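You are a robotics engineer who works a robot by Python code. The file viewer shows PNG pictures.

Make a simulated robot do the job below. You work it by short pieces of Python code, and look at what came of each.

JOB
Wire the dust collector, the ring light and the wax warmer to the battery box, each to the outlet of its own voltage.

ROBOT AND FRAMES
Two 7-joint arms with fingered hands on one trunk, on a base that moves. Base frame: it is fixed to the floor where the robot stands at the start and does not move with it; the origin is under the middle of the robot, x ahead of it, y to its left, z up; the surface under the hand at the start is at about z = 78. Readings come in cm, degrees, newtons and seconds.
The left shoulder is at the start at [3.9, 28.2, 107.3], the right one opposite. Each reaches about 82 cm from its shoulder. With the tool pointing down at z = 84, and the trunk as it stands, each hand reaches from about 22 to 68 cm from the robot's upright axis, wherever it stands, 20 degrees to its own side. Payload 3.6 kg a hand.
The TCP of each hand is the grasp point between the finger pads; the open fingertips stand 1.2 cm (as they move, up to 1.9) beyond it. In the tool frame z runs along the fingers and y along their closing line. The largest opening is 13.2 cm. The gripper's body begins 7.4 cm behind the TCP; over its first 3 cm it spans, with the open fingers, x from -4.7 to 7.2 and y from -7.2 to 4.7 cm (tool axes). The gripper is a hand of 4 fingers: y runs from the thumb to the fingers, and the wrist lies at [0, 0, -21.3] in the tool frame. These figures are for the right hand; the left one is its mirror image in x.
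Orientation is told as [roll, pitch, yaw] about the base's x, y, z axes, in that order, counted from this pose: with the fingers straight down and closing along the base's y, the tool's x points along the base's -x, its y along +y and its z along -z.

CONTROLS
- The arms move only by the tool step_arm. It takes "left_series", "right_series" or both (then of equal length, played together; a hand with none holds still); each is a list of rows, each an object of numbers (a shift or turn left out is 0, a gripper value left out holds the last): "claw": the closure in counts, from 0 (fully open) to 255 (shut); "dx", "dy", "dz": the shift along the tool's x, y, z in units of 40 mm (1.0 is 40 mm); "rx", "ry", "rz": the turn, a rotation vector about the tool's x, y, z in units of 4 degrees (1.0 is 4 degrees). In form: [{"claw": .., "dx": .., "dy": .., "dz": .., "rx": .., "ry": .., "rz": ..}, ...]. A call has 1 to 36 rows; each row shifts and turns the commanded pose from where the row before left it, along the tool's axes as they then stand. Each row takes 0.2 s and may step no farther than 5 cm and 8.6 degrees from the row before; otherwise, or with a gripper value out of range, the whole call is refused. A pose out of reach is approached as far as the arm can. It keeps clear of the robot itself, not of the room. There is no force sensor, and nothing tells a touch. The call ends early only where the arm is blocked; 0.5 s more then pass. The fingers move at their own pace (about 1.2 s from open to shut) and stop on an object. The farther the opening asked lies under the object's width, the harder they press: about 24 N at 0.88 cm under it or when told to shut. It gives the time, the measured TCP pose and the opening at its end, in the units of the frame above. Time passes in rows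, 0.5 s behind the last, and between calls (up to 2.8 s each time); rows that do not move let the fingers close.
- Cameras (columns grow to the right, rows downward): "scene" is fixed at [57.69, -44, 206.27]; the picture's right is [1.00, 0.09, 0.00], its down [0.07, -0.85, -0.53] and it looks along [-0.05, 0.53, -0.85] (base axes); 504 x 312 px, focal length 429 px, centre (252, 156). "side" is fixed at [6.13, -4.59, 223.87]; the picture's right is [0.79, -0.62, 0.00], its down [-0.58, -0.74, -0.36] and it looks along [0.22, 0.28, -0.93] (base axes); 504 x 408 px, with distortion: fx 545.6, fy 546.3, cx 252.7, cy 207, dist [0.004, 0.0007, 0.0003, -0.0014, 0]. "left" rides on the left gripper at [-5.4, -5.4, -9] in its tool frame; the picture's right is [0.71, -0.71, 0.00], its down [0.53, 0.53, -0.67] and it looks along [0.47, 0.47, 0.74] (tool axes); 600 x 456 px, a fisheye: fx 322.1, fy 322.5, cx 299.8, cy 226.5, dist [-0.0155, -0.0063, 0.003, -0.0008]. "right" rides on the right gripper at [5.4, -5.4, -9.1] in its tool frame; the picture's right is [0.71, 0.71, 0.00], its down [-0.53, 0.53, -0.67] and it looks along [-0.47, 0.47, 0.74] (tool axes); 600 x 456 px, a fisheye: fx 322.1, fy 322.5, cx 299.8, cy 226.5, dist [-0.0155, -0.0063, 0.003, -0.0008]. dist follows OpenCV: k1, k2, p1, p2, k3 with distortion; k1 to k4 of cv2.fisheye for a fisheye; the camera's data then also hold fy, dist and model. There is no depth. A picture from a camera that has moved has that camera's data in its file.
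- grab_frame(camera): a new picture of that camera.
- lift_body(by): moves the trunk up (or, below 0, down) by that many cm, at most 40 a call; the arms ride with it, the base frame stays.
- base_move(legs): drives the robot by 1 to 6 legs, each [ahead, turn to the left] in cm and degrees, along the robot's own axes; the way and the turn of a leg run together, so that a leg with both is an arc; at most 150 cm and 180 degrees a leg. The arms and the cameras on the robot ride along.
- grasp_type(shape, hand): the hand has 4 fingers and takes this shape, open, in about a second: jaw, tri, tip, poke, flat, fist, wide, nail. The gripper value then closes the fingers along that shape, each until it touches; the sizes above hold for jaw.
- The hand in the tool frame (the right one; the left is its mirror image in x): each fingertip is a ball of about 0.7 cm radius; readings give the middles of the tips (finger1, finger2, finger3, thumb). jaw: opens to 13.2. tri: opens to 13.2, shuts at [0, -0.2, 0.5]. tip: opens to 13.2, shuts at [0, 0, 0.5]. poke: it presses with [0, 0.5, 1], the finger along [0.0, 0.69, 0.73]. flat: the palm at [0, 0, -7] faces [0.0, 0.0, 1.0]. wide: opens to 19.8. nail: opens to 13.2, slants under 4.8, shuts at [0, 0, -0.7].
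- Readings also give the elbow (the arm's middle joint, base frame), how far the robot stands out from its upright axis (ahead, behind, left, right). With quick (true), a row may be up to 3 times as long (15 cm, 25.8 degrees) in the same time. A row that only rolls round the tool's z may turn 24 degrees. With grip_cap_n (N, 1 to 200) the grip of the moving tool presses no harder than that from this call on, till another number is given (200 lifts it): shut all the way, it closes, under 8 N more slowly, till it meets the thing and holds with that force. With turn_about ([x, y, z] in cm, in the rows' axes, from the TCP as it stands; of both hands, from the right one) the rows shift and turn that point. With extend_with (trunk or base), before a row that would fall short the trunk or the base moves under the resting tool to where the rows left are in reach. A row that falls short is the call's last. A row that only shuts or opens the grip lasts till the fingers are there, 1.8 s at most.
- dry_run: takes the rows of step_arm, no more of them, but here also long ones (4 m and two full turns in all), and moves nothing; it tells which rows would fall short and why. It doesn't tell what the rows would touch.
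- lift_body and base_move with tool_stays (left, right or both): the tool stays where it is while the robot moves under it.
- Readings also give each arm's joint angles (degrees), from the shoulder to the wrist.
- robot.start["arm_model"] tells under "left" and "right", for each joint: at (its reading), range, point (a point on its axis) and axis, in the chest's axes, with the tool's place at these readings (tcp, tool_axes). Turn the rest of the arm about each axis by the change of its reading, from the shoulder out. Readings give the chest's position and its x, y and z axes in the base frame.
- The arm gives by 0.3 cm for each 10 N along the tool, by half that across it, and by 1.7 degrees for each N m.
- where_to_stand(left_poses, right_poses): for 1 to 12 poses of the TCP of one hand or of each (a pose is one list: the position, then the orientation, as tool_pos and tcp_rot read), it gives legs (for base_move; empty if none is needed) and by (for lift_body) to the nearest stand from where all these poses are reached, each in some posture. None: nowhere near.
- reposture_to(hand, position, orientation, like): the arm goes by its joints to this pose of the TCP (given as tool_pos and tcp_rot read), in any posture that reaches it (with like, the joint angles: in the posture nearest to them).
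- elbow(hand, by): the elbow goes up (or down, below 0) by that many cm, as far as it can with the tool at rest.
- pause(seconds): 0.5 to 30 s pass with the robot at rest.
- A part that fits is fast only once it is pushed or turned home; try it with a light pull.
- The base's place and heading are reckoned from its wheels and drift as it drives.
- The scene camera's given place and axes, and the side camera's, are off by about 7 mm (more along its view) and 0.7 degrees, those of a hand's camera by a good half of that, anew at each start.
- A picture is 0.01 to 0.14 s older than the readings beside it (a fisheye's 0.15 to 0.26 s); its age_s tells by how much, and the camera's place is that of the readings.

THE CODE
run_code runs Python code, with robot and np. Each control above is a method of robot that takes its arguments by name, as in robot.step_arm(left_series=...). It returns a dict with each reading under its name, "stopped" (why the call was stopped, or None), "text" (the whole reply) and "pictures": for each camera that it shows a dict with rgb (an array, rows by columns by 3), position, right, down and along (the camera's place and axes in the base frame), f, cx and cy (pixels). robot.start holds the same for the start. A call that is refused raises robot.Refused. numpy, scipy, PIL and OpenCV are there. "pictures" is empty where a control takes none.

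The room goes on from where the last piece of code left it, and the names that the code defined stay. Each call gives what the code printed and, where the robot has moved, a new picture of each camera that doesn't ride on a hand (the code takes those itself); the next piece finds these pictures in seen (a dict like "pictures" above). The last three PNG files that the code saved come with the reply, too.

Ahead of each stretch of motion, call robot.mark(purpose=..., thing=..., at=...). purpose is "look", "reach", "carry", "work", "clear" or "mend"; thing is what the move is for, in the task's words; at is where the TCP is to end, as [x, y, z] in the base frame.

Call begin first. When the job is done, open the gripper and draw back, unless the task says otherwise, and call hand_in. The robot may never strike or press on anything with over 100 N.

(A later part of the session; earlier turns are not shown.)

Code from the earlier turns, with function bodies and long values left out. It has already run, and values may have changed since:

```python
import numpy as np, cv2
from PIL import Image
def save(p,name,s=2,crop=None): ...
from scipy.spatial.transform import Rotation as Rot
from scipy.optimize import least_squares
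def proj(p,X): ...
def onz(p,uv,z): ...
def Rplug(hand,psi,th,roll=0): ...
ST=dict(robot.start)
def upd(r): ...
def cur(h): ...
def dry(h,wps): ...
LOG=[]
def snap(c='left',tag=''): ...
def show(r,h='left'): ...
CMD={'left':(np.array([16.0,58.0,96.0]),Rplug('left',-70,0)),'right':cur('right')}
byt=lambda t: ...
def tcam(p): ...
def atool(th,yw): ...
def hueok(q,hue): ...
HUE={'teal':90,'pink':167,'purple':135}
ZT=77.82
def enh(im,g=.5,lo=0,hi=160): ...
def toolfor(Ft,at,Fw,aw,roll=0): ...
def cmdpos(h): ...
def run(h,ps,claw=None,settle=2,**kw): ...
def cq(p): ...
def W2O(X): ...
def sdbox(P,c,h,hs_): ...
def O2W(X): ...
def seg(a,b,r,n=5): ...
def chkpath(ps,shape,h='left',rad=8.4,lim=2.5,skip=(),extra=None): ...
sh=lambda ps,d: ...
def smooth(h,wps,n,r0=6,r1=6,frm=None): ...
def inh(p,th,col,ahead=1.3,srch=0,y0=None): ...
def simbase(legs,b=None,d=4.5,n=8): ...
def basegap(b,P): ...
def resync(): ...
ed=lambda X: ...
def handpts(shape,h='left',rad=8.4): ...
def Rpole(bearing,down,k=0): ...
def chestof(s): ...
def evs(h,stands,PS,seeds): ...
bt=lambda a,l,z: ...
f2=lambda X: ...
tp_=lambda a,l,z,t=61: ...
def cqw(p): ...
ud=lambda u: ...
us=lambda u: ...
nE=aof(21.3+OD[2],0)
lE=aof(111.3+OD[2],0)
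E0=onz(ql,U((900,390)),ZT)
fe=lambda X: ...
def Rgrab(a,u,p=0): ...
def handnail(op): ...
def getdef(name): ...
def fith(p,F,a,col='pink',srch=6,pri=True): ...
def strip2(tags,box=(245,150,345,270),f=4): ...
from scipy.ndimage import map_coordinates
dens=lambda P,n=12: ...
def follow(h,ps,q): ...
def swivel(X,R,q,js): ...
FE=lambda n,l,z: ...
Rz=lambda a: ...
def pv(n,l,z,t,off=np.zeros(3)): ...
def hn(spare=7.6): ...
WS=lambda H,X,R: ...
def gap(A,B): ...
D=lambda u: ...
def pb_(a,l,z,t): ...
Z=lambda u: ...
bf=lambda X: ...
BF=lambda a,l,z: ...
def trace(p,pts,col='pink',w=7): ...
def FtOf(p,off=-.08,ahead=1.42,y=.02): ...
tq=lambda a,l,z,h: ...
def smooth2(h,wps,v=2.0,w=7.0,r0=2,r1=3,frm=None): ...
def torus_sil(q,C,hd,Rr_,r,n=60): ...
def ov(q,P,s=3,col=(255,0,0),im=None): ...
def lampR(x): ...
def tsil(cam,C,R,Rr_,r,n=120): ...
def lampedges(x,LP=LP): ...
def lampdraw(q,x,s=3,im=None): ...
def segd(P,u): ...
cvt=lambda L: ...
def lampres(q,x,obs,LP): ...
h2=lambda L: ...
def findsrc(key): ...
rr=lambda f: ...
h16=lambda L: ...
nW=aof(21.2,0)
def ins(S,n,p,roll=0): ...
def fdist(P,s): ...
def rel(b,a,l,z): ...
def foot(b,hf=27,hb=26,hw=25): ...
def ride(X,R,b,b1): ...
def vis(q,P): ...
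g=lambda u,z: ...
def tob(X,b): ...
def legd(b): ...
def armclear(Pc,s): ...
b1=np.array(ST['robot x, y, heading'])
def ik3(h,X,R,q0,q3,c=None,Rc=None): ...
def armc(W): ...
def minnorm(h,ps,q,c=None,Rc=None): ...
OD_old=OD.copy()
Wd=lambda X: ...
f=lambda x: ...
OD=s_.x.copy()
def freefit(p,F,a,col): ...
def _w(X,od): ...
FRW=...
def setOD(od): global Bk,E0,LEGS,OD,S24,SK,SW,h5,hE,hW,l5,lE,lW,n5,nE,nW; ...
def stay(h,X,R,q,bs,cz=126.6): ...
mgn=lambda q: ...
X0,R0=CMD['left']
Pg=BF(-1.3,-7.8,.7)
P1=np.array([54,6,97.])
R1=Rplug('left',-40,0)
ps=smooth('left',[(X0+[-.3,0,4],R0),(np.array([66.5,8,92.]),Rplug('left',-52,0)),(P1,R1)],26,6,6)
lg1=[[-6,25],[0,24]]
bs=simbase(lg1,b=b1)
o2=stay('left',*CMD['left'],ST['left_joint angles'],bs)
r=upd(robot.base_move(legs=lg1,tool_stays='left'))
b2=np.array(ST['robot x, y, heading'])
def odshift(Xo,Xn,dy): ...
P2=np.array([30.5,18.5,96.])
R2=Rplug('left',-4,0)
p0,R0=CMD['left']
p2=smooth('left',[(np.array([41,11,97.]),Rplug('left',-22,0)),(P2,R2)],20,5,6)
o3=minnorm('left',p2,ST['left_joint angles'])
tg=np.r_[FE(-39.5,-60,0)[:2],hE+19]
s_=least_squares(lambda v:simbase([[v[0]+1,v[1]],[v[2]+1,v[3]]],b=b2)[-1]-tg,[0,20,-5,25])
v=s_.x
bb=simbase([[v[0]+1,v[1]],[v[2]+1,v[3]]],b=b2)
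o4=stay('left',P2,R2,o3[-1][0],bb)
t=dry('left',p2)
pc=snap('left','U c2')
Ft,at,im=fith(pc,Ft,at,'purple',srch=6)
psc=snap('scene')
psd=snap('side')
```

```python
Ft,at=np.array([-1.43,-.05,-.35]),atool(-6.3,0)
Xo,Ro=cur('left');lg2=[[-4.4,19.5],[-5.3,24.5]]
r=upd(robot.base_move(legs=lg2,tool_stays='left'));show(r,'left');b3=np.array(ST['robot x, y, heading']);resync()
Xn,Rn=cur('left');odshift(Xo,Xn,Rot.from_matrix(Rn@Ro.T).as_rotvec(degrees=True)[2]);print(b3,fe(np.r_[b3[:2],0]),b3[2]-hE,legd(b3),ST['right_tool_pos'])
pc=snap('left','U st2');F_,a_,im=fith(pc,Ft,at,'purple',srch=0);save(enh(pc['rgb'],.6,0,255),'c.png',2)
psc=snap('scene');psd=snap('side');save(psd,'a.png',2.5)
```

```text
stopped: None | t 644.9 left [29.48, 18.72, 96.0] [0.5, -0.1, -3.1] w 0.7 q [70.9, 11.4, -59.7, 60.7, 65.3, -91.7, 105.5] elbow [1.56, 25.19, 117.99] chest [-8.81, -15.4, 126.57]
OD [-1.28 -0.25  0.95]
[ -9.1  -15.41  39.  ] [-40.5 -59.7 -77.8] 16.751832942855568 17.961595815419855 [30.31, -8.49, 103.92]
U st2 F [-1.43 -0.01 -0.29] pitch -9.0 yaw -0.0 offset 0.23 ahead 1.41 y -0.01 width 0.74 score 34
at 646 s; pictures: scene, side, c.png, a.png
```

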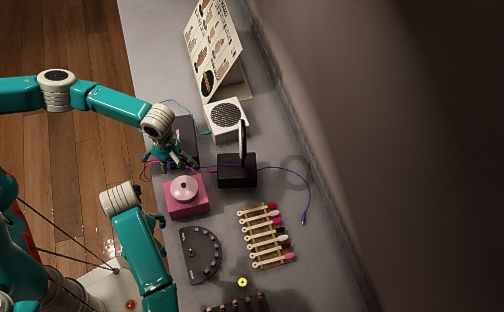

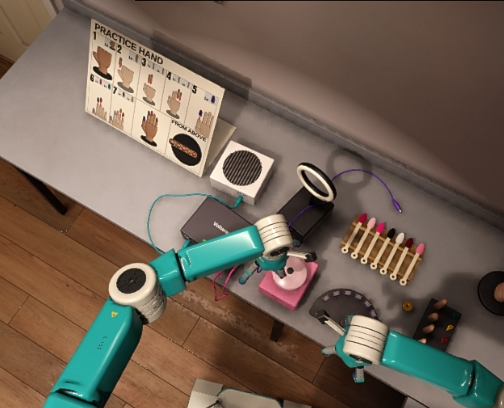

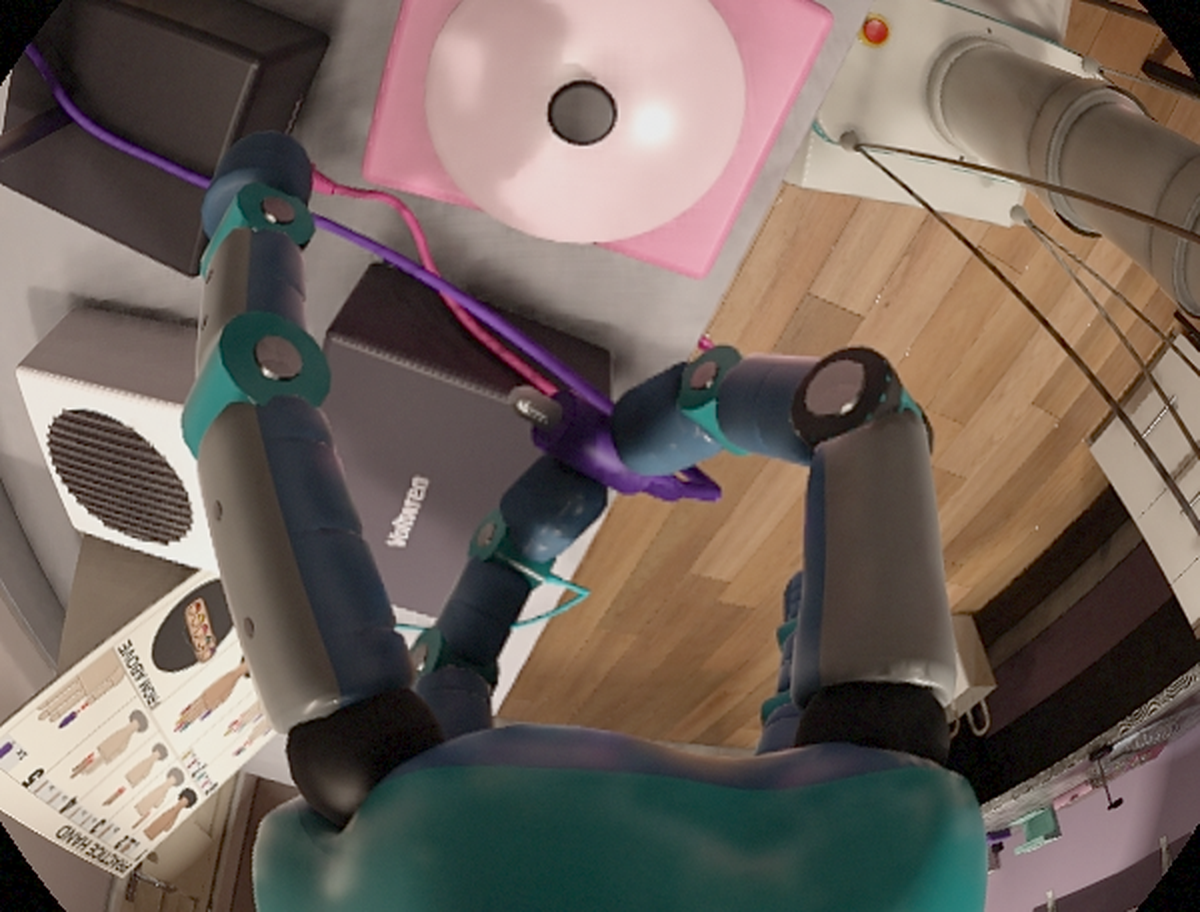

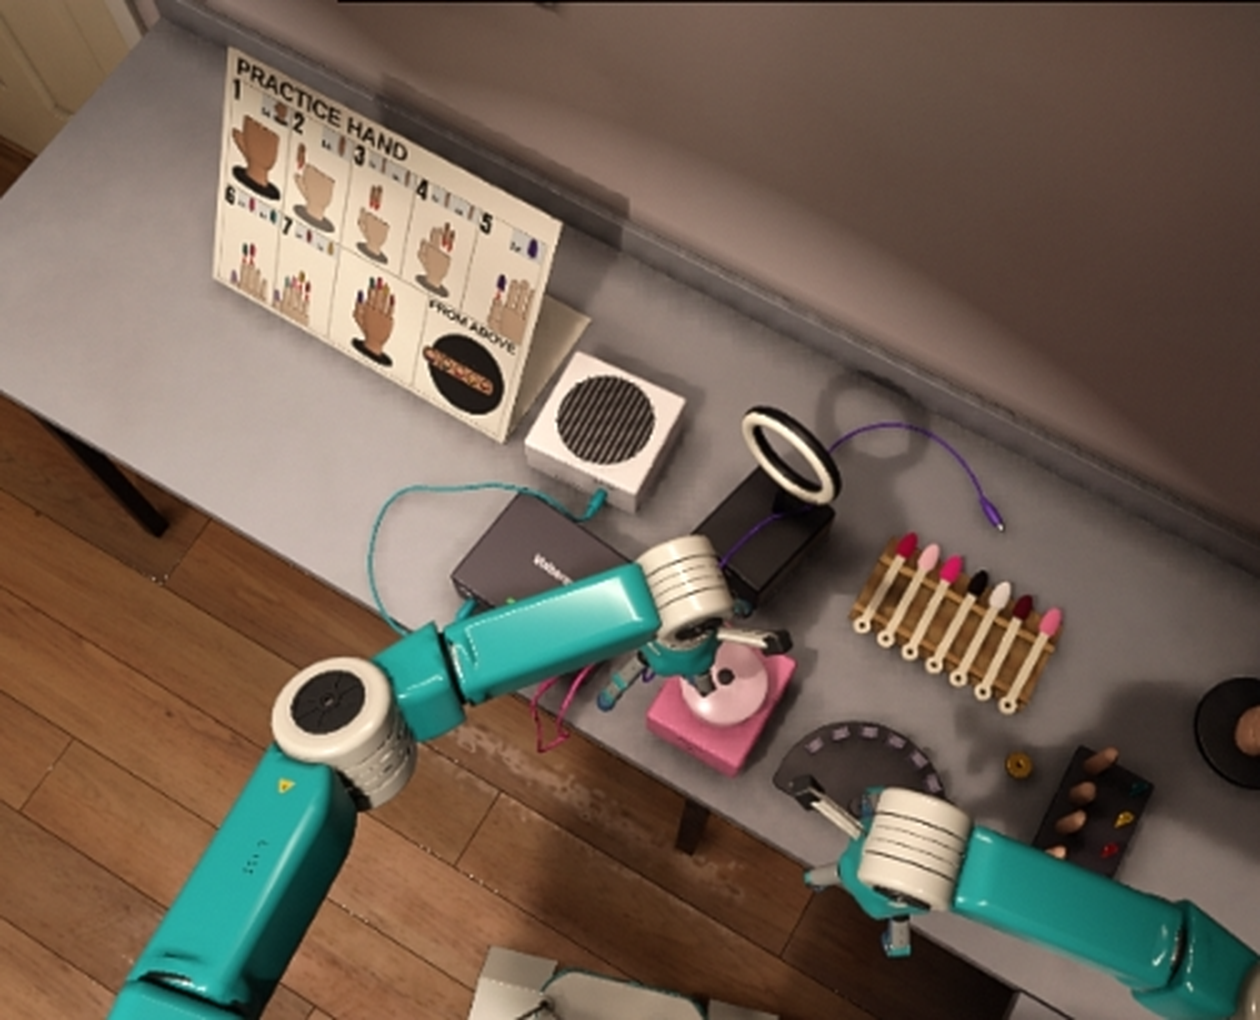

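```python
q=cq(pc);g=lambda u,z:onz(q,np.array(u)/2-.25,z)
FLw,FRw,BLw=g((706,277),84.6),g((834,19),84.6),g((364,178),84.6);kn=g((582,113),90.2)
print('FL',FLw,'FR',FRw,'BL',BLw,'knob',kn,'pred FL',W2O([26.1,18.1,0]),'FR',W2O([29.9,8.1,0]))
d=FLw-FRw;print('heading',np.degrees(np.arctan2(d[1],d[0]))-90,'w',np.linalg.norm(d),'depth',np.linalg.norm(BLw-FLw),np.degrees(np.arctan2(*(BLw-FLw)[1::-1])))
print('edge',[fe(g(u,ZT)).tolist() for u in((865,10),(790,180),(712,335),(590,545),(505,700))])
print('bat BR',bf(g((328,332),84.6)),'bottom FR',bf(g((610,352),ZT)),'bottom BR',bf(g((375,264),ZT)))
P_=[g(u,88.2) for u in((428,100),(470,205),(590,243),(715,185),(745,100),(718,10))];P_=np.array(P_)[:,:2];s_=least_squares(lambda v:np.linalg.norm(P_-v[:2],axis=1)-v[2],[33,15,4.4]);print('pot',s_.x)
tiles=[enh(p['rgb'],.7,0,255) for p in LOG if p['tag'] in('wax hi','wax lo','c1r')];Image.fromarray(np.hstack(tiles)).save('a.png')
```

```text
FL [25.52 17.8  84.6 ] FR [29.37  8.22 84.6 ] BL [37.14 22.56 84.6 ] knob [33.38 15.24 90.2 ] pred FL [25.18 17.62  0.  ] FR [29.14  7.69  0.  ]
heading 21.865841597612828 w 10.323571483684827 depth 12.552330903677824 22.305529435001965
edge [[0.7, -54.1, 0.0], [0.3, -45.4, 0.0], [0.2, -36.4, 0.0], [0.8, -18.9, 0.0], [0.9, 6.9, 0.0]]
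bat BR [13.21 -2.81  6.78] bottom FR [ 0.56 -2.48  0.  ] bottom BR [13.17 -2.48  0.  ]
pot [33.3  15.32  4.22]
at 646 s; pictures: a.png
```

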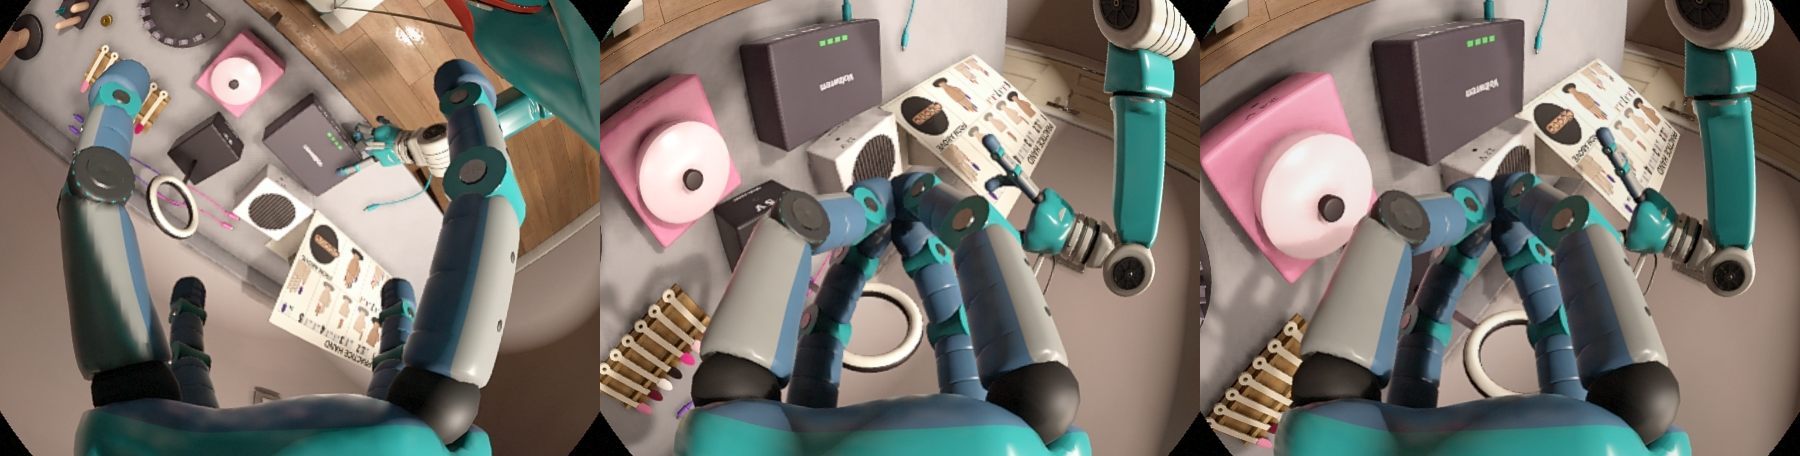

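```python
setOD(OD+[.35,.35,0])
SW=np.array([27.45,13.0,81.35]);FRW['SW']=O2W(SW);FRW['hW']=22-OD[2];setOD(OD);PotC=np.array([33.3,15.32]);print(fe(SW),fe(np.r_[PotC,0]))
H=handpts('nail');print(H[(np.abs(H[:,1])<.01)&(H[:,0]>2)&(H[:,2]>-8)].round(2).tolist());print(H[H[:,2]<-7.6].round(1).tolist())
def handsp(op,sp=(7.8,.3)):
    H=handnail(op);m=(np.abs(H[:,1])<.01)&(np.abs(H[:,0])>2)&(H[:,2]>-8);H=H[~m];S=[]
    for s in(1,-1): S+=seg([s*3.1,0,-7.5],[s*6.2,0,-4.0],.88,6)+seg([s*6.2,0,-4.0],[s*(sp[0]*.5+3.35),0,-2.0+.15*sp[1]],.8,4)+seg([s*(sp[0]*.5+3.35),0,-2.0+.15*sp[1]],[s*sp[0],0,sp[1]],.74,5)
    return np.vstack([H,S])
def waxclear(X,R,H):
    W=X+H[:,:3]@R.T;r=H[:,3];rad=np.linalg.norm(W[:,:2]-PotC,axis=1)-4.3;dz=W[:,2]-88.3
    pot=np.where((rad>0)&(dz>0),np.hypot(rad,dz),np.maximum(rad,dz))-r
    box=sdbox(W,SW+6.3*nW-[0,0,.07],hW,np.array([6.3,5.2,3.45]))-r;n=-(W-E0)@nE;z=np.abs(W[:,2]-(ZT-1.3))-1.3
    sl=np.where((n>0)&(z>0),np.hypot(n,z),np.maximum(n,z))-r;return round(pot.min(),2),round(box.min(),2),round(sl.min(),2)
def Fof(p,ahead,off=-.05): th=np.radians(p);a=atool(p,0);return np.array([0,0,-.3])+ahead*a+off*np.array([np.sin(th),0,np.cos(th)]),a
Hs=handsp(.8)
for ah in(1.4,1.8):
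  for p in(55,60,65,70,75,80):
    print(ah,p,[(ro,waxclear(*toolfor(*Fof(p,ah),SW,nW,ro),Hs)) for ro in(0,20,30,40)])
im=enh(pc['rgb'],.7,0,255).copy();qt=tcam(pc);Ht=handsp(.8,(8.0,.25));Ht=Ht[Ht[:,2]>-7.6]
im=cv2.resize(im,None,fx=2,fy=2)
for h_ in Ht: u=proj(qt,h_[:3])[0];cv2.circle(im,(int(u[0]*2),int(u[1]*2)),int(2*322*h_[3]/np.linalg.norm(h_[:3]-qt['position'])),(255,255,0),1)
Image.fromarray(im).save('a.png')
```

```text
[  3.7 -47.5   3.5] [  9.9 -47.6 -77.8]
[[3.3, 0.0, -7.5, 0.85], [4.28, 0.0, -6.85, 0.85], [5.25, 0.0, -6.2, 0.85], [6.22, 0.0, -5.55, 0.85], [7.2, 0.0, -4.9, 0.85], [7.2, 0.0, -4.9, 0.75], [7.78, 0.0, -3.88, 0.75], [8.35, 0.0, -2.85, 0.75], [8.93, 0.0, -1.83, 0.75], [9.5, 0.0, -0.8, 0.75]]
[[3.0, 0.0, -9.2, 1.8], [2.1, 2.1, -9.2, 1.8], [0.0, 3.0, -9.2, 1.8], [-2.1, 2.1, -9.2, 1.8], [-3.0, 0.0, -9.2, 1.8], [-2.1, -2.1, -9.2, 1.8], [-0.0, -3.0, -9.2, 1.8], [2.1, -2.1, -9.2, 1.8], [0.0, 0.0, -12.0, 3.6], [0.0, 0.0, -14.5, 3.6], [0.0, 0.0, -17.0, 3.6], [0.0, 0.0, -21.3, 5.0], [-5.4, -5.4, -9.3, 1.7], [-5.4, -5.4, -10.0, 1.0], [-4.0, -4.0, -11.5, 1.0], [-2.5, -2.5, -13.0, 1.0]]
1.4 55 [(0, (np.float64(-1.69), np.float64(1.04), np.float64(1.11))), (20, (np.float64(-1.65), np.float64(1.04), np.float64(1.0))), (30, (np.float64(-1.02), np.float64(1.04), np.float64(0.97))), (40, (np.float64(-0.35), np.float64(0.47), np.float64(0.87)))]
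1.4 60 [(0, (np.float64(-1.29), np.float64(1.06), np.float64(0.75))), (20, (np.float64(-1.12), np.float64(1.06), np.float64(0.5))), (30, (np.float64(-0.49), np.float64(1.06), np.float64(0.37))), (40, (np.float64(0.19), np.float64(0.79), np.float64(0.37)))]
1.4 65 [(0, (np.float64(-0.92), np.float64(1.08), np.float64(0.56))), (20, (np.float64(-0.57), np.float64(1.08), np.float64(0.2))), (30, (np.float64(0.06), np.float64(1.08), np.float64(-0.19))), (40, (np.float64(0.74), np.float64(1.06), np.float64(-0.26)))]
1.4 70 [(0, (np.float64(-0.54), np.float64(1.09), np.float64(0.41))), (20, (np.float64(0.02), np.float64(1.09), np.float64(0.03))), (30, (np.float64(0.63), np.float64(1.09), np.float64(-0.38))), (40, (np.float64(1.3), np.float64(1.09), np.float64(-0.91)))]
1.4 75 [(0, (np.float64(0.14), np.float64(1.11), np.float64(0.31))), (20, (np.float64(0.62), np.float64(1.11), np.float64(-0.09))), (30, (np.float64(1.21), np.float64(1.11), np.float64(-0.53))), (40, (np.float64(1.87), np.float64(1.11), np.float64(-1.07)))]
1.4 80 [(0, (np.float64(0.82), np.float64(1.11), np.float64(0.2))), (20, (np.float64(1.25), np.float64(1.11), np.float64(-0.16))), (30, (np.float64(1.81), np.float64(1.11), np.float64(-0.64))), (40, (np.float64(2.45), np.float64(1.11), np.float64(-1.19)))]
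1.8 55 [(0, (np.float64(-1.69), np.float64(1.44), np.float64(1.49))), (20, (np.float64(-1.32), np.float64(1.44), np.float64(1.39))), (30, (np.float64(-0.74), np.float64(1.07), np.float64(1.37))), (40, (np.float64(-0.11), np.float64(0.47), np.float64(0.95)))]
1.8 60 [(0, (np.float64(-1.29), np.float64(1.46), np.float64(1.07))), (20, (np.float64(-0.78), np.float64(1.46), np.float64(0.87))), (30, (np.float64(-0.19), np.float64(1.43), np.float64(0.77))), (40, (np.float64(0.45), np.float64(0.79), np.float64(0.77)))]
1.8 65 [(0, (np.float64(-0.79), np.float64(1.48), np.float64(0.79))), (20, (np.float64(-0.22), np.float64(1.48), np.float64(0.45))), (30, (np.float64(0.37), np.float64(1.48), np.float64(0.18))), (40, (np.float64(1.01), np.float64(1.06), np.float64(0.14)))]
1.8 70 [(0, (np.float64(-0.16), np.float64(1.49), np.float64(0.61))), (20, (np.float64(0.37), np.float64(1.49), np.float64(0.26))), (30, (np.float64(0.95), np.float64(1.49), np.float64(-0.24))), (40, (np.float64(1.59), np.float64(1.3), np.float64(-0.51)))]
1.8 75 [(0, (np.float64(0.51), np.float64(1.51), np.float64(0.47))), (20, (np.float64(0.98), np.float64(1.51), np.float64(0.12))), (30, (np.float64(1.54), np.float64(1.51), np.float64(-0.4))), (40, (np.float64(2.17), np.float64(1.49), np.float64(-0.94)))]
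1.8 80 [(0, (np.float64(1.2), np.float64(1.51), np.float64(0.39))), (20, (np.float64(1.61), np.float64(1.51), np.float64(0.02))), (30, (np.float64(2.15), np.float64(1.51), np.float64(-0.49))), (40, (np.float64(2.76), np.float64(1.51), np.float64(-1.05)))]
at 646 s; pictures: a.png
```

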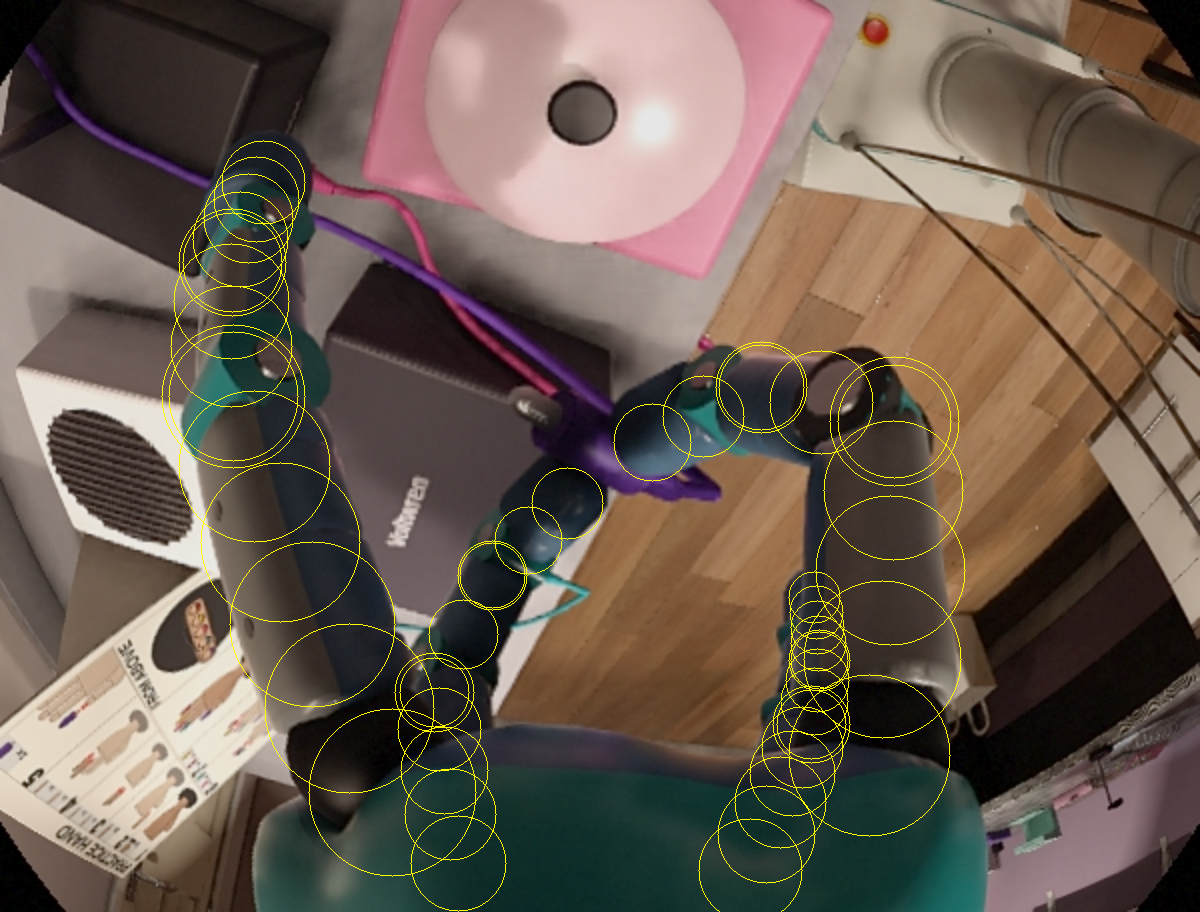

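```python
PT=np.array([.05,0,-.2])
def pv(n,l,z,t,hd=-10,off=np.zeros(3)): R=Rplug('left',hE+hd,t);return (FE(n,l,z)-R@PT-off,R)
A=smooth('left',[pv(1.2,-36.8,18.5,28,-14)],12,4,4);t=dry('left',A);print(t[:150]);assert t.startswith('every')
chkpath(A+[(A[-1][0]-[0,0,z],A[-1][1]) for z in range(1,12)],'nail',lim=6)
o=minnorm('left',A,ST['left_joint angles']);print(o[-1][0].round(0))
c,Rc=chestof(tuple(b3)+(116,))
seq=smooth('left',[pv(2.2,-38.5,2.5,30)],6,frm=(A[-1][0]-[0,0,10.5],A[-1][1]))+[pv(2.2,-38.5,.8,t_) for t_ in range(30,81,5)]
seq+=smooth('left',[pv(0,-41,3,80,-5),toolfor(*Fof(78,1.6),SW-2.5*nW,nW),toolfor(*Fof(78,1.6),SW,nW)],10,frm=seq[-1])
oo=minnorm('left',seq,o[-1][0],c,Rc)
for q_,W in oo[5::3]: print(q_.round(0),'elbow',tob(W[3],b3),W[3][2].round(0),'wrist',tob(W[5],b3),W[5][2].round(0))
chkpath(seq[:17],'nail',lim=4)
```

```text
every row is in reach
left fingertips at the last pose, as now bent (base frame): [[28.4, 23.0, 99.7], [20.9, 22.9, 96.7], [14.5, 21.0, 92.2], [21.1, 
clear {'pot': (3.68, 22), 'bat': (2.66, 22), 'wax': (3.81, 22)}
[ 49.  37. -57. 110.  43. -78. 132.]
[ 45.  32. -60. 105.  32. -74. 137.] elbow [26.8 39.5] 98.0 wrist [38.1 12.8] 99.0
[ 39.  33. -62. 107.  18. -64. 141.] elbow [24.  40.8] 96.0 wrist [35.4 14.2] 95.0
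[ 30.  34. -61. 108.  -3. -52. 147.] elbow [19.7 41.9] 93.0 wrist [32.1 15.9] 91.0
[ 18.  30. -56. 104. -29. -37. 156.] elbow [14.2 41.1] 90.0 wrist [29.8 17. ] 86.0
[  9.  23. -47.  99. -52. -23. 165.] elbow [ 9.2 38.2] 87.0 wrist [28.7 17.3] 83.0
[  6.  20. -50. 105. -52. -34. 160.] elbow [ 7.4 36.6] 86.0 wrist [25.2 13.9] 85.0
[  5.   8. -54. 102. -57. -44. 156.] elbow [ 6.6 30.1] 85.0 wrist [22.8  6.2] 86.0
[  8.   6. -53.  98. -55. -43. 156.] elbow [ 8.5 29.2] 85.0 wrist [25.1  5.5] 86.0
clear {'bat': (1.47, 5), 'wax': (1.52, 6), 'pot': (2.51, 6), 'table': (0.24, 16)}
at 646 s; pictures: scene, side
```

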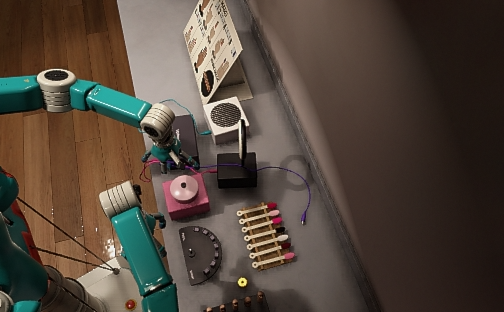

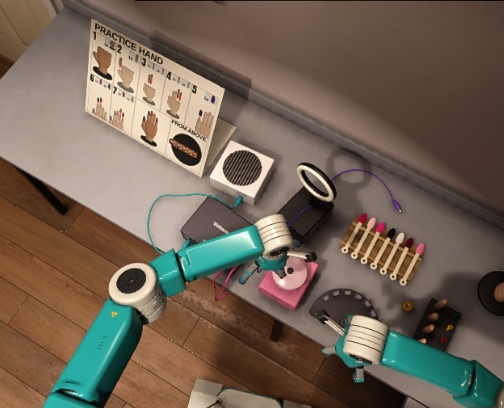

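```python
robot.mark(purpose='carry',thing='purple plug (to the table edge, to slant it in the pinch)',at=[float(v) for v in FE(2.2,-38.5,.8)])
run('left',A,settle=0)
r=upd(robot.lift_body(by=-11));show(r,'left');resync();print(ST['right_tool_pos'],fe(cur('left')[0]))
pc=snap('left','U edge');F_,a_,im=fith(pc,Ft,at,'purple',srch=3);save(enh(pc['rgb'],.6,0,255),'c.png',2)
psc=snap('scene');psd=snap('side');save(psd,'a.png',7,(190,220,330,340));save(psc,'b.png',8,(110,120,230,230))
```

```text
stopped: None | t 648.8 left [21.28, 21.96, 96.17] [0.0, -28.0, 8.2] w 0.7 q [48.6, 37.2, -56.2, 110.6, 43.1, -78.2, 132.1] elbow [-13.99, 34.08, 111.86] chest [-8.79, -15.13, 126.59]
["left joints allow a turn about the tool's z of: [360.0, -90.0]"]
  lag [ 0.01 -0.02  0.  ] [-0.    0.   -0.05] tips [[-7.99, -0.06, 0.23], [0.01, 1.06, -0.63], [7.89, -0.03, 0.29], [0.03, -1.08, -0.7]]
stopped: None | t 650.8 left [21.27, 21.79, 85.34] [0.0, -28.0, 8.2] w 0.7 q [33.6, 20.7, -34.1, 110.7, 29.1, -93.7, 112.2] elbow [-13.87, 26.27, 92.08] chest [-8.55, -15.03, 115.49]
[30.3, -8.5, 92.92] [  1.3 -37.    7.5]
U edge F [-1.47 -0.02 -0.28] pitch -8.2 yaw -0.4 offset 0.23 ahead 1.45 y -0.01 width 0.74 score 44
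at 651 s; pictures: scene, side, c.png, a.png, b.png
```

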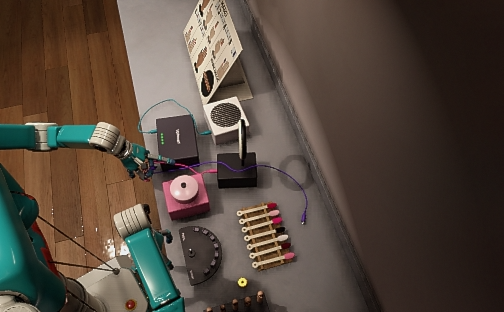

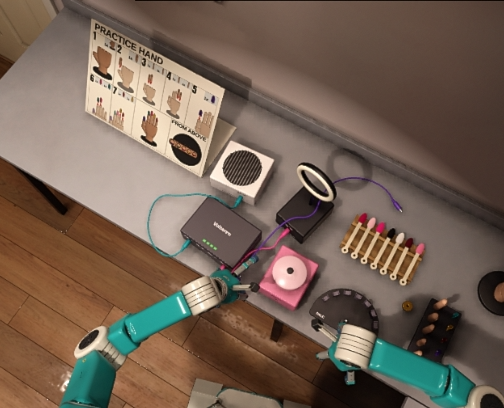

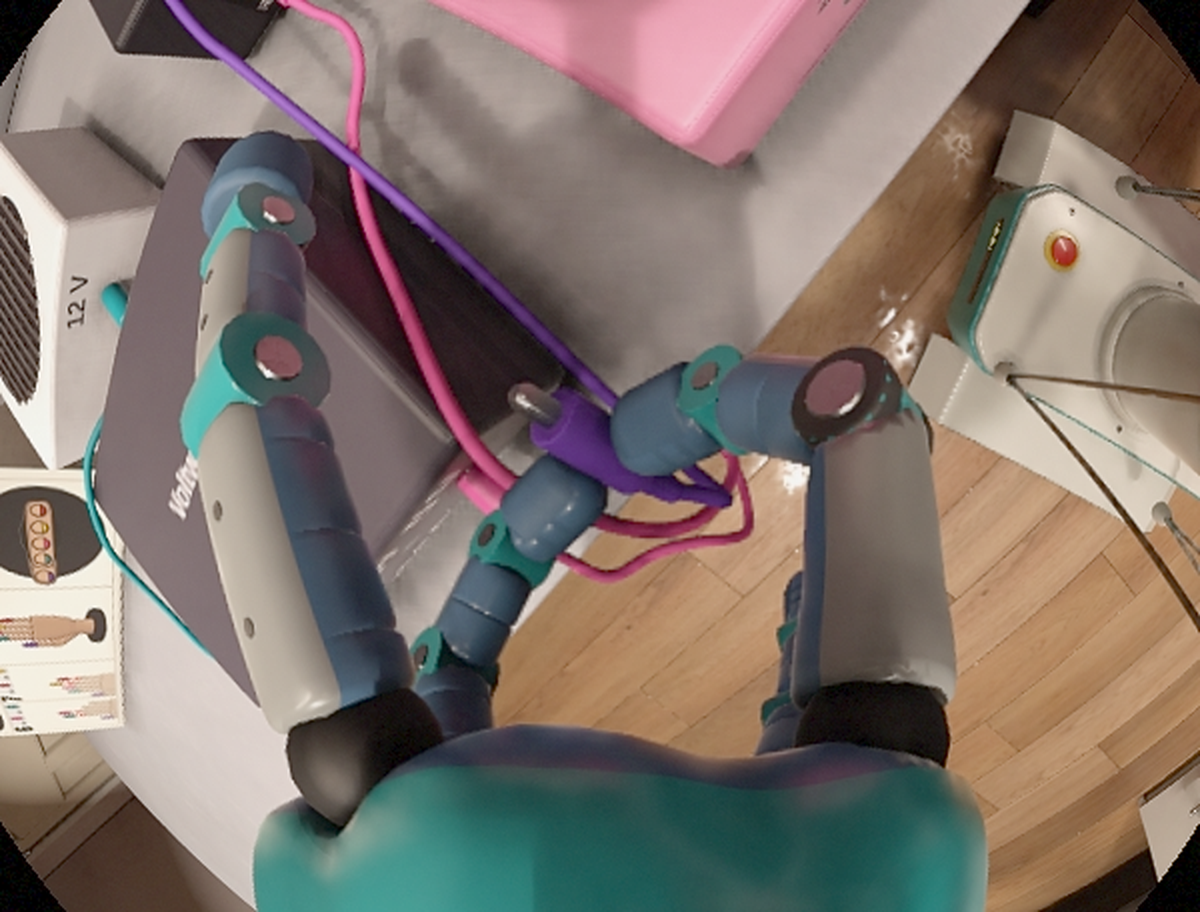

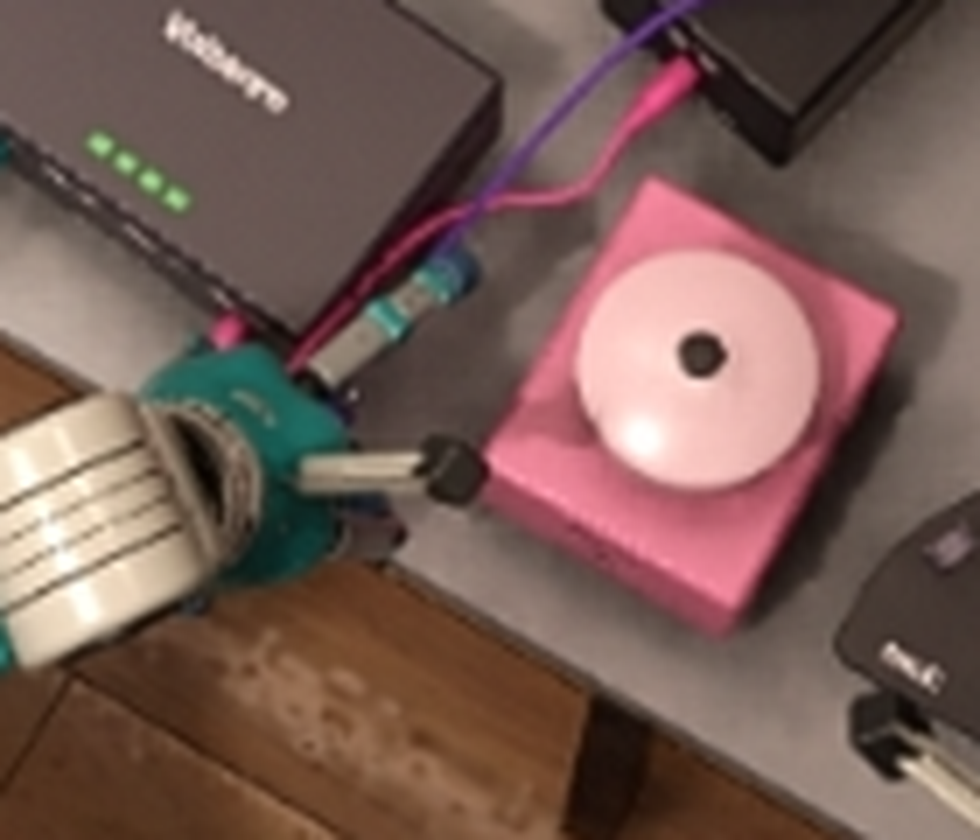

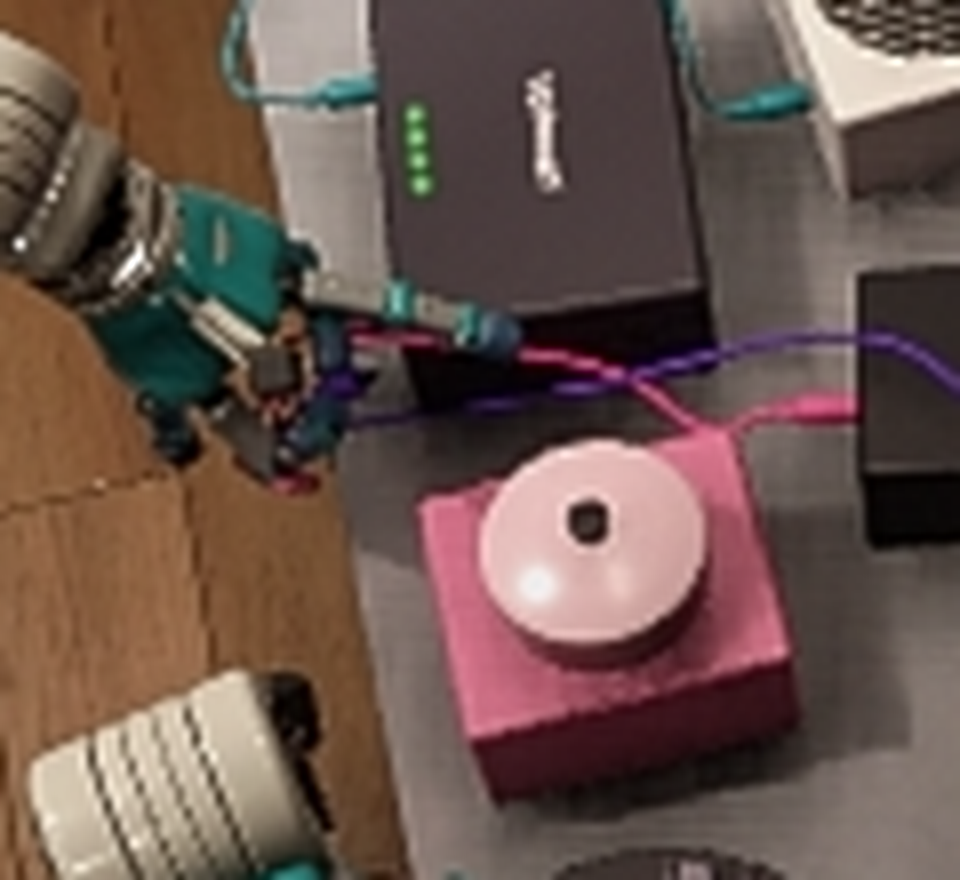

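```python
def mask_pts(p,col,box):
    m=hueok(p,HUE[col]);ys,xs=np.nonzero(m[box[1]:box[3],box[0]:box[2]]);return m
from scipy.ndimage import distance_transform_edt as edt
def worldcam(p,od,extra=0):
    q=dict(cq(p))
    if p['cam'] in('left','right'):
        q['position']=W2O(_w(q['position']-[extra,0,0],od));Rz_=Rot.from_euler('z',OD[2]-od[2],degrees=True)
        for k in('right','down','along'): q[k]=Rz_.apply(q[k])
        return q
    return cqw(p)
r9=byt('r9');prk=[p for p in LOG if p['tag']=='park' and p['cam']=='left'][0];sd9=[p for p in LOG if p['cam']=='side' and p['i']>r9['i']][0]
V_=[(worldcam(r9,OD_old,.6),r9,1.5),(worldcam(prk,OD_old,.6),prk,1.5),(cqw(sd9),sd9,1.5)]
G=np.stack(np.meshgrid(np.arange(-9,12,.2),np.arange(-42,-28,.2),np.arange(-6,9,.2)),-1).reshape(-1,3);GW=E0+G[:,:1]*nE+G[:,1:2]*lE+G[:,2:]*np.array([0,0,1.]);ok=np.ones(len(G),bool)
for q,p,tol in V_:
    hsv=cv2.cvtColor(p['rgb'],cv2.COLOR_RGB2HSV).astype(float);m=(np.abs((hsv[...,0]-170+90)%180-90)<10)&(hsv[...,1]>120);D_=edt(~m);u=proj(q,GW);ins_=(u[:,0]>0)&(u[:,0]<D_.shape[1]-1)&(u[:,1]>0)&(u[:,1]<D_.shape[0]-1)
    ok&=ins_&(map_coordinates(D_,[u[:,1],u[:,0]],order=1,mode='nearest')<tol)
Gp=G[ok];print(len(Gp))
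im=np.full((700,1100,3),255,np.uint8)
for n_,l_,z_ in Gp:
    cv2.circle(im,(int((-28-l_)*30)+20,int((12-n_)*30)+20),2,(int(np.clip(128+z_*16,0,255)),0,int(np.clip(128-z_*16,0,255))),-1);cv2.circle(im,(int((n_+9)*25)+520,int((9-z_)*25)+20),2,(200,0,100),-1)
for v in range(-42,-27,2): cv2.putText(im,str(v),(int((-28-v)*30)+5,15),0,.45,(0,0,0),1)
for v in range(-8,12,2): cv2.putText(im,str(v),(0,int((12-v)*30)+25),0,.45,(0,0,0),1);cv2.putText(im,str(v),(int((v+9)*25)+515,15),0,.45,(0,0,0),1)
for v in range(-6,9,2): cv2.putText(im,str(v),(495,int((9-v)*25)+25),0,.45,(0,0,0),1)
Image.fromarray(im).save('a.png')
q=cq(pc);print('edge',[fe(onz(q,np.array(u)/2,ZT)).tolist() for u in((1020,15),(900,175),(770,335),(590,535),(500,635))],'wax FL bottom',fe(onz(q,(728/2,168/2),ZT)))
seq=smooth('left',[pv(2.2,-39.3,2.5,30,-4)],6)+[pv(2.2,-39.3,.8,t_,-4) for t_ in range(30,81,5)]
seq+=smooth('left',[pv(0,-41,3,80,-3),toolfor(*Fof(78,1.6),SW-2.5*nW,nW),toolfor(*Fof(78,1.6),SW,nW)],10,frm=seq[-1])
for q_,W in minnorm('left',seq,ST['left_joint angles'])[5::3]: print(q_.round(0),'elbow',tob(W[3],b3),W[3][2].round(0),'wrist',tob(W[5],b3),W[5][2].round(0))
print(dry('left',seq));chkpath(seq[:17],'nail',lim=4)
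```

```text
7356
edge [[-0.3, -51.8, 0.0], [-0.3, -45.2, 0.0], [-0.2, -39.2, 0.0], [0.2, -29.9, 0.0], [0.4, -23.1, 0.0]] wax FL bottom [  3.7 -42.3   0. ]
[ 30.  15. -40. 104.  16. -87. 121.] elbow [20.4 32.8] 90.0 wrist [37.4 11.1] 99.0
[ 24.  17. -42. 106.   7. -74. 123.] elbow [17.2 34.3] 88.0 wrist [34.6 12.1] 95.0
[ 16.  18. -44. 107.  -8. -57. 128.] elbow [12.9 35.6] 87.0 wrist [31.1 13.4] 91.0
[  7.  16. -42. 103. -27. -36. 136.] elbow [ 8.1 34.7] 85.0 wrist [28.7 14.4] 86.0
[  0.   9. -36.  98. -45. -19. 143.] elbow [ 4.1 31.4] 84.0 wrist [27.6 14.6] 83.0
[ -3.   8. -39. 105. -46. -26. 140.] elbow [ 2.1 31. ] 84.0 wrist [24.7 13. ] 85.0
[ -6.  -3. -43. 102. -55. -30. 139.] elbow [ 0.8 24.8] 84.0 wrist [22.9  6.2] 86.0
[ -2.  -4. -41.  98. -54. -30. 139.] elbow [ 2.9 24.1] 85.0 wrist [25.1  5.6] 86.0
every row is in reach
left fingertips at the last pose, as now bent (base frame): [[27.9, 13.4, 88.9], [25.3, 13.4, 81.2], [25.0, 12.2, 73.3], [26.0, 11.5, 81.3]]
clear {'bat': (1.98, 3), 'wax': (1.46, 6), 'pot': (2.53, 6), 'table': (0.24, 16)}
at 651 s; pictures: scene, side, a.png
```

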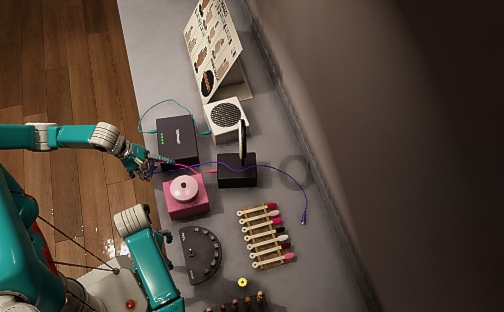

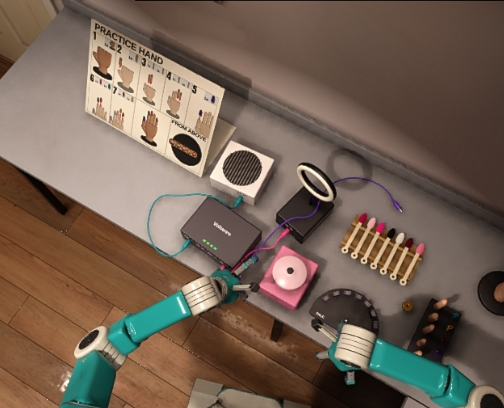

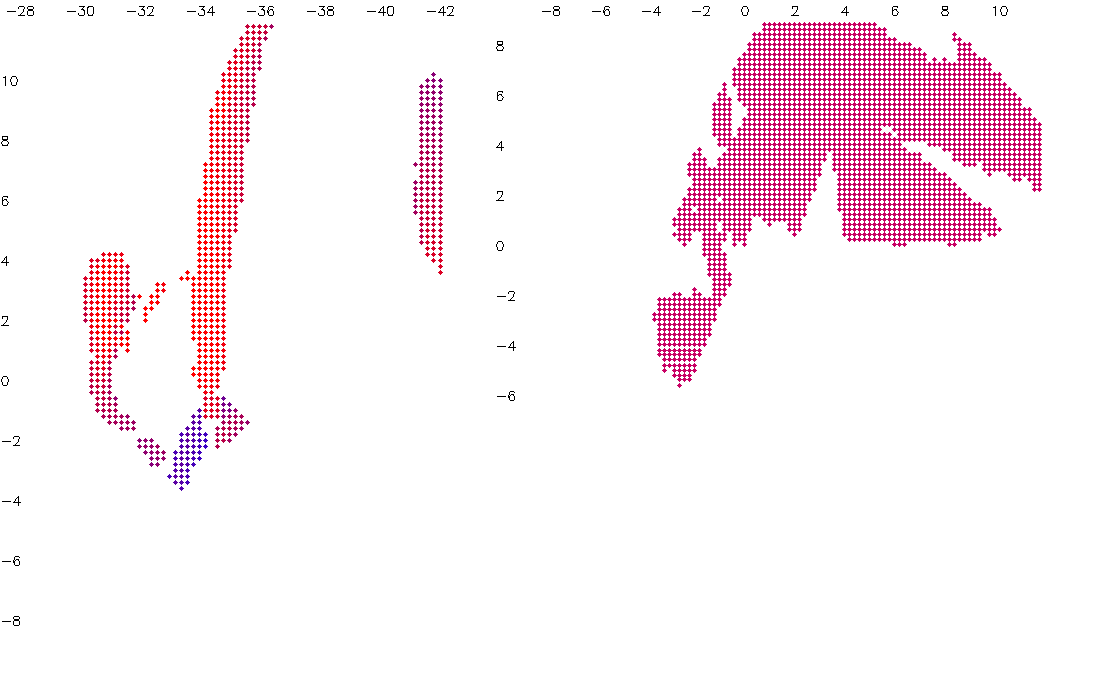

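```python
off=np.array([0,0,.03])
A=smooth('left',[pv(1.2,-39.3,5.2,29,-6),pv(1.3,-40.2,2.9,30,0)],10,3,4);chkpath(A,'nail',lim=4)
run('left',A,settle=3)
pc=snap('left','U low');F_,a_,im=fith(pc,Ft,at,'purple',srch=3);save(enh(pc['rgb'],.6,0,255),'c.png',2);print(fe(pc['pose'][0]+pc['pose'][1]@PT))
psc=snap('scene');save(psc,'b.png',8,(110,130,230,230))
```

```text
clear {'bat': (2.52, 2), 'wax': (1.58, 9), 'pot': (2.2, 6), 'table': (2.68, 9)}
stopped: None | t 653.6 left [22.58, 18.99, 80.59] [-0.3, -30.0, 22.4] w 0.73 q [29.2, 13.0, -40.4, 106.0, 12.0, -90.7, 125.9] elbow [-13.69, 22.0, 89.54] chest [-8.52, -15.01, 115.48]
["left joints allow a turn about the tool's z of: [360.0, -70.0]"]
  lag [-0.07  0.09  0.02] [-0.24 -0.1   0.  ] tips [[-7.99, -0.06, 0.23], [0.01, 0.97, -0.75], [7.89, -0.03, 0.29], [0.03, -1.08, -0.7]]
U low F [-1.52 -0.05 -0.17] pitch -3.0 yaw -0.2 offset 0.21 ahead 1.51 y -0.04 width 0.65 score 44
[  1.3 -40.1   2.9]
at 654 s; pictures: scene, side, c.png, b.png
```

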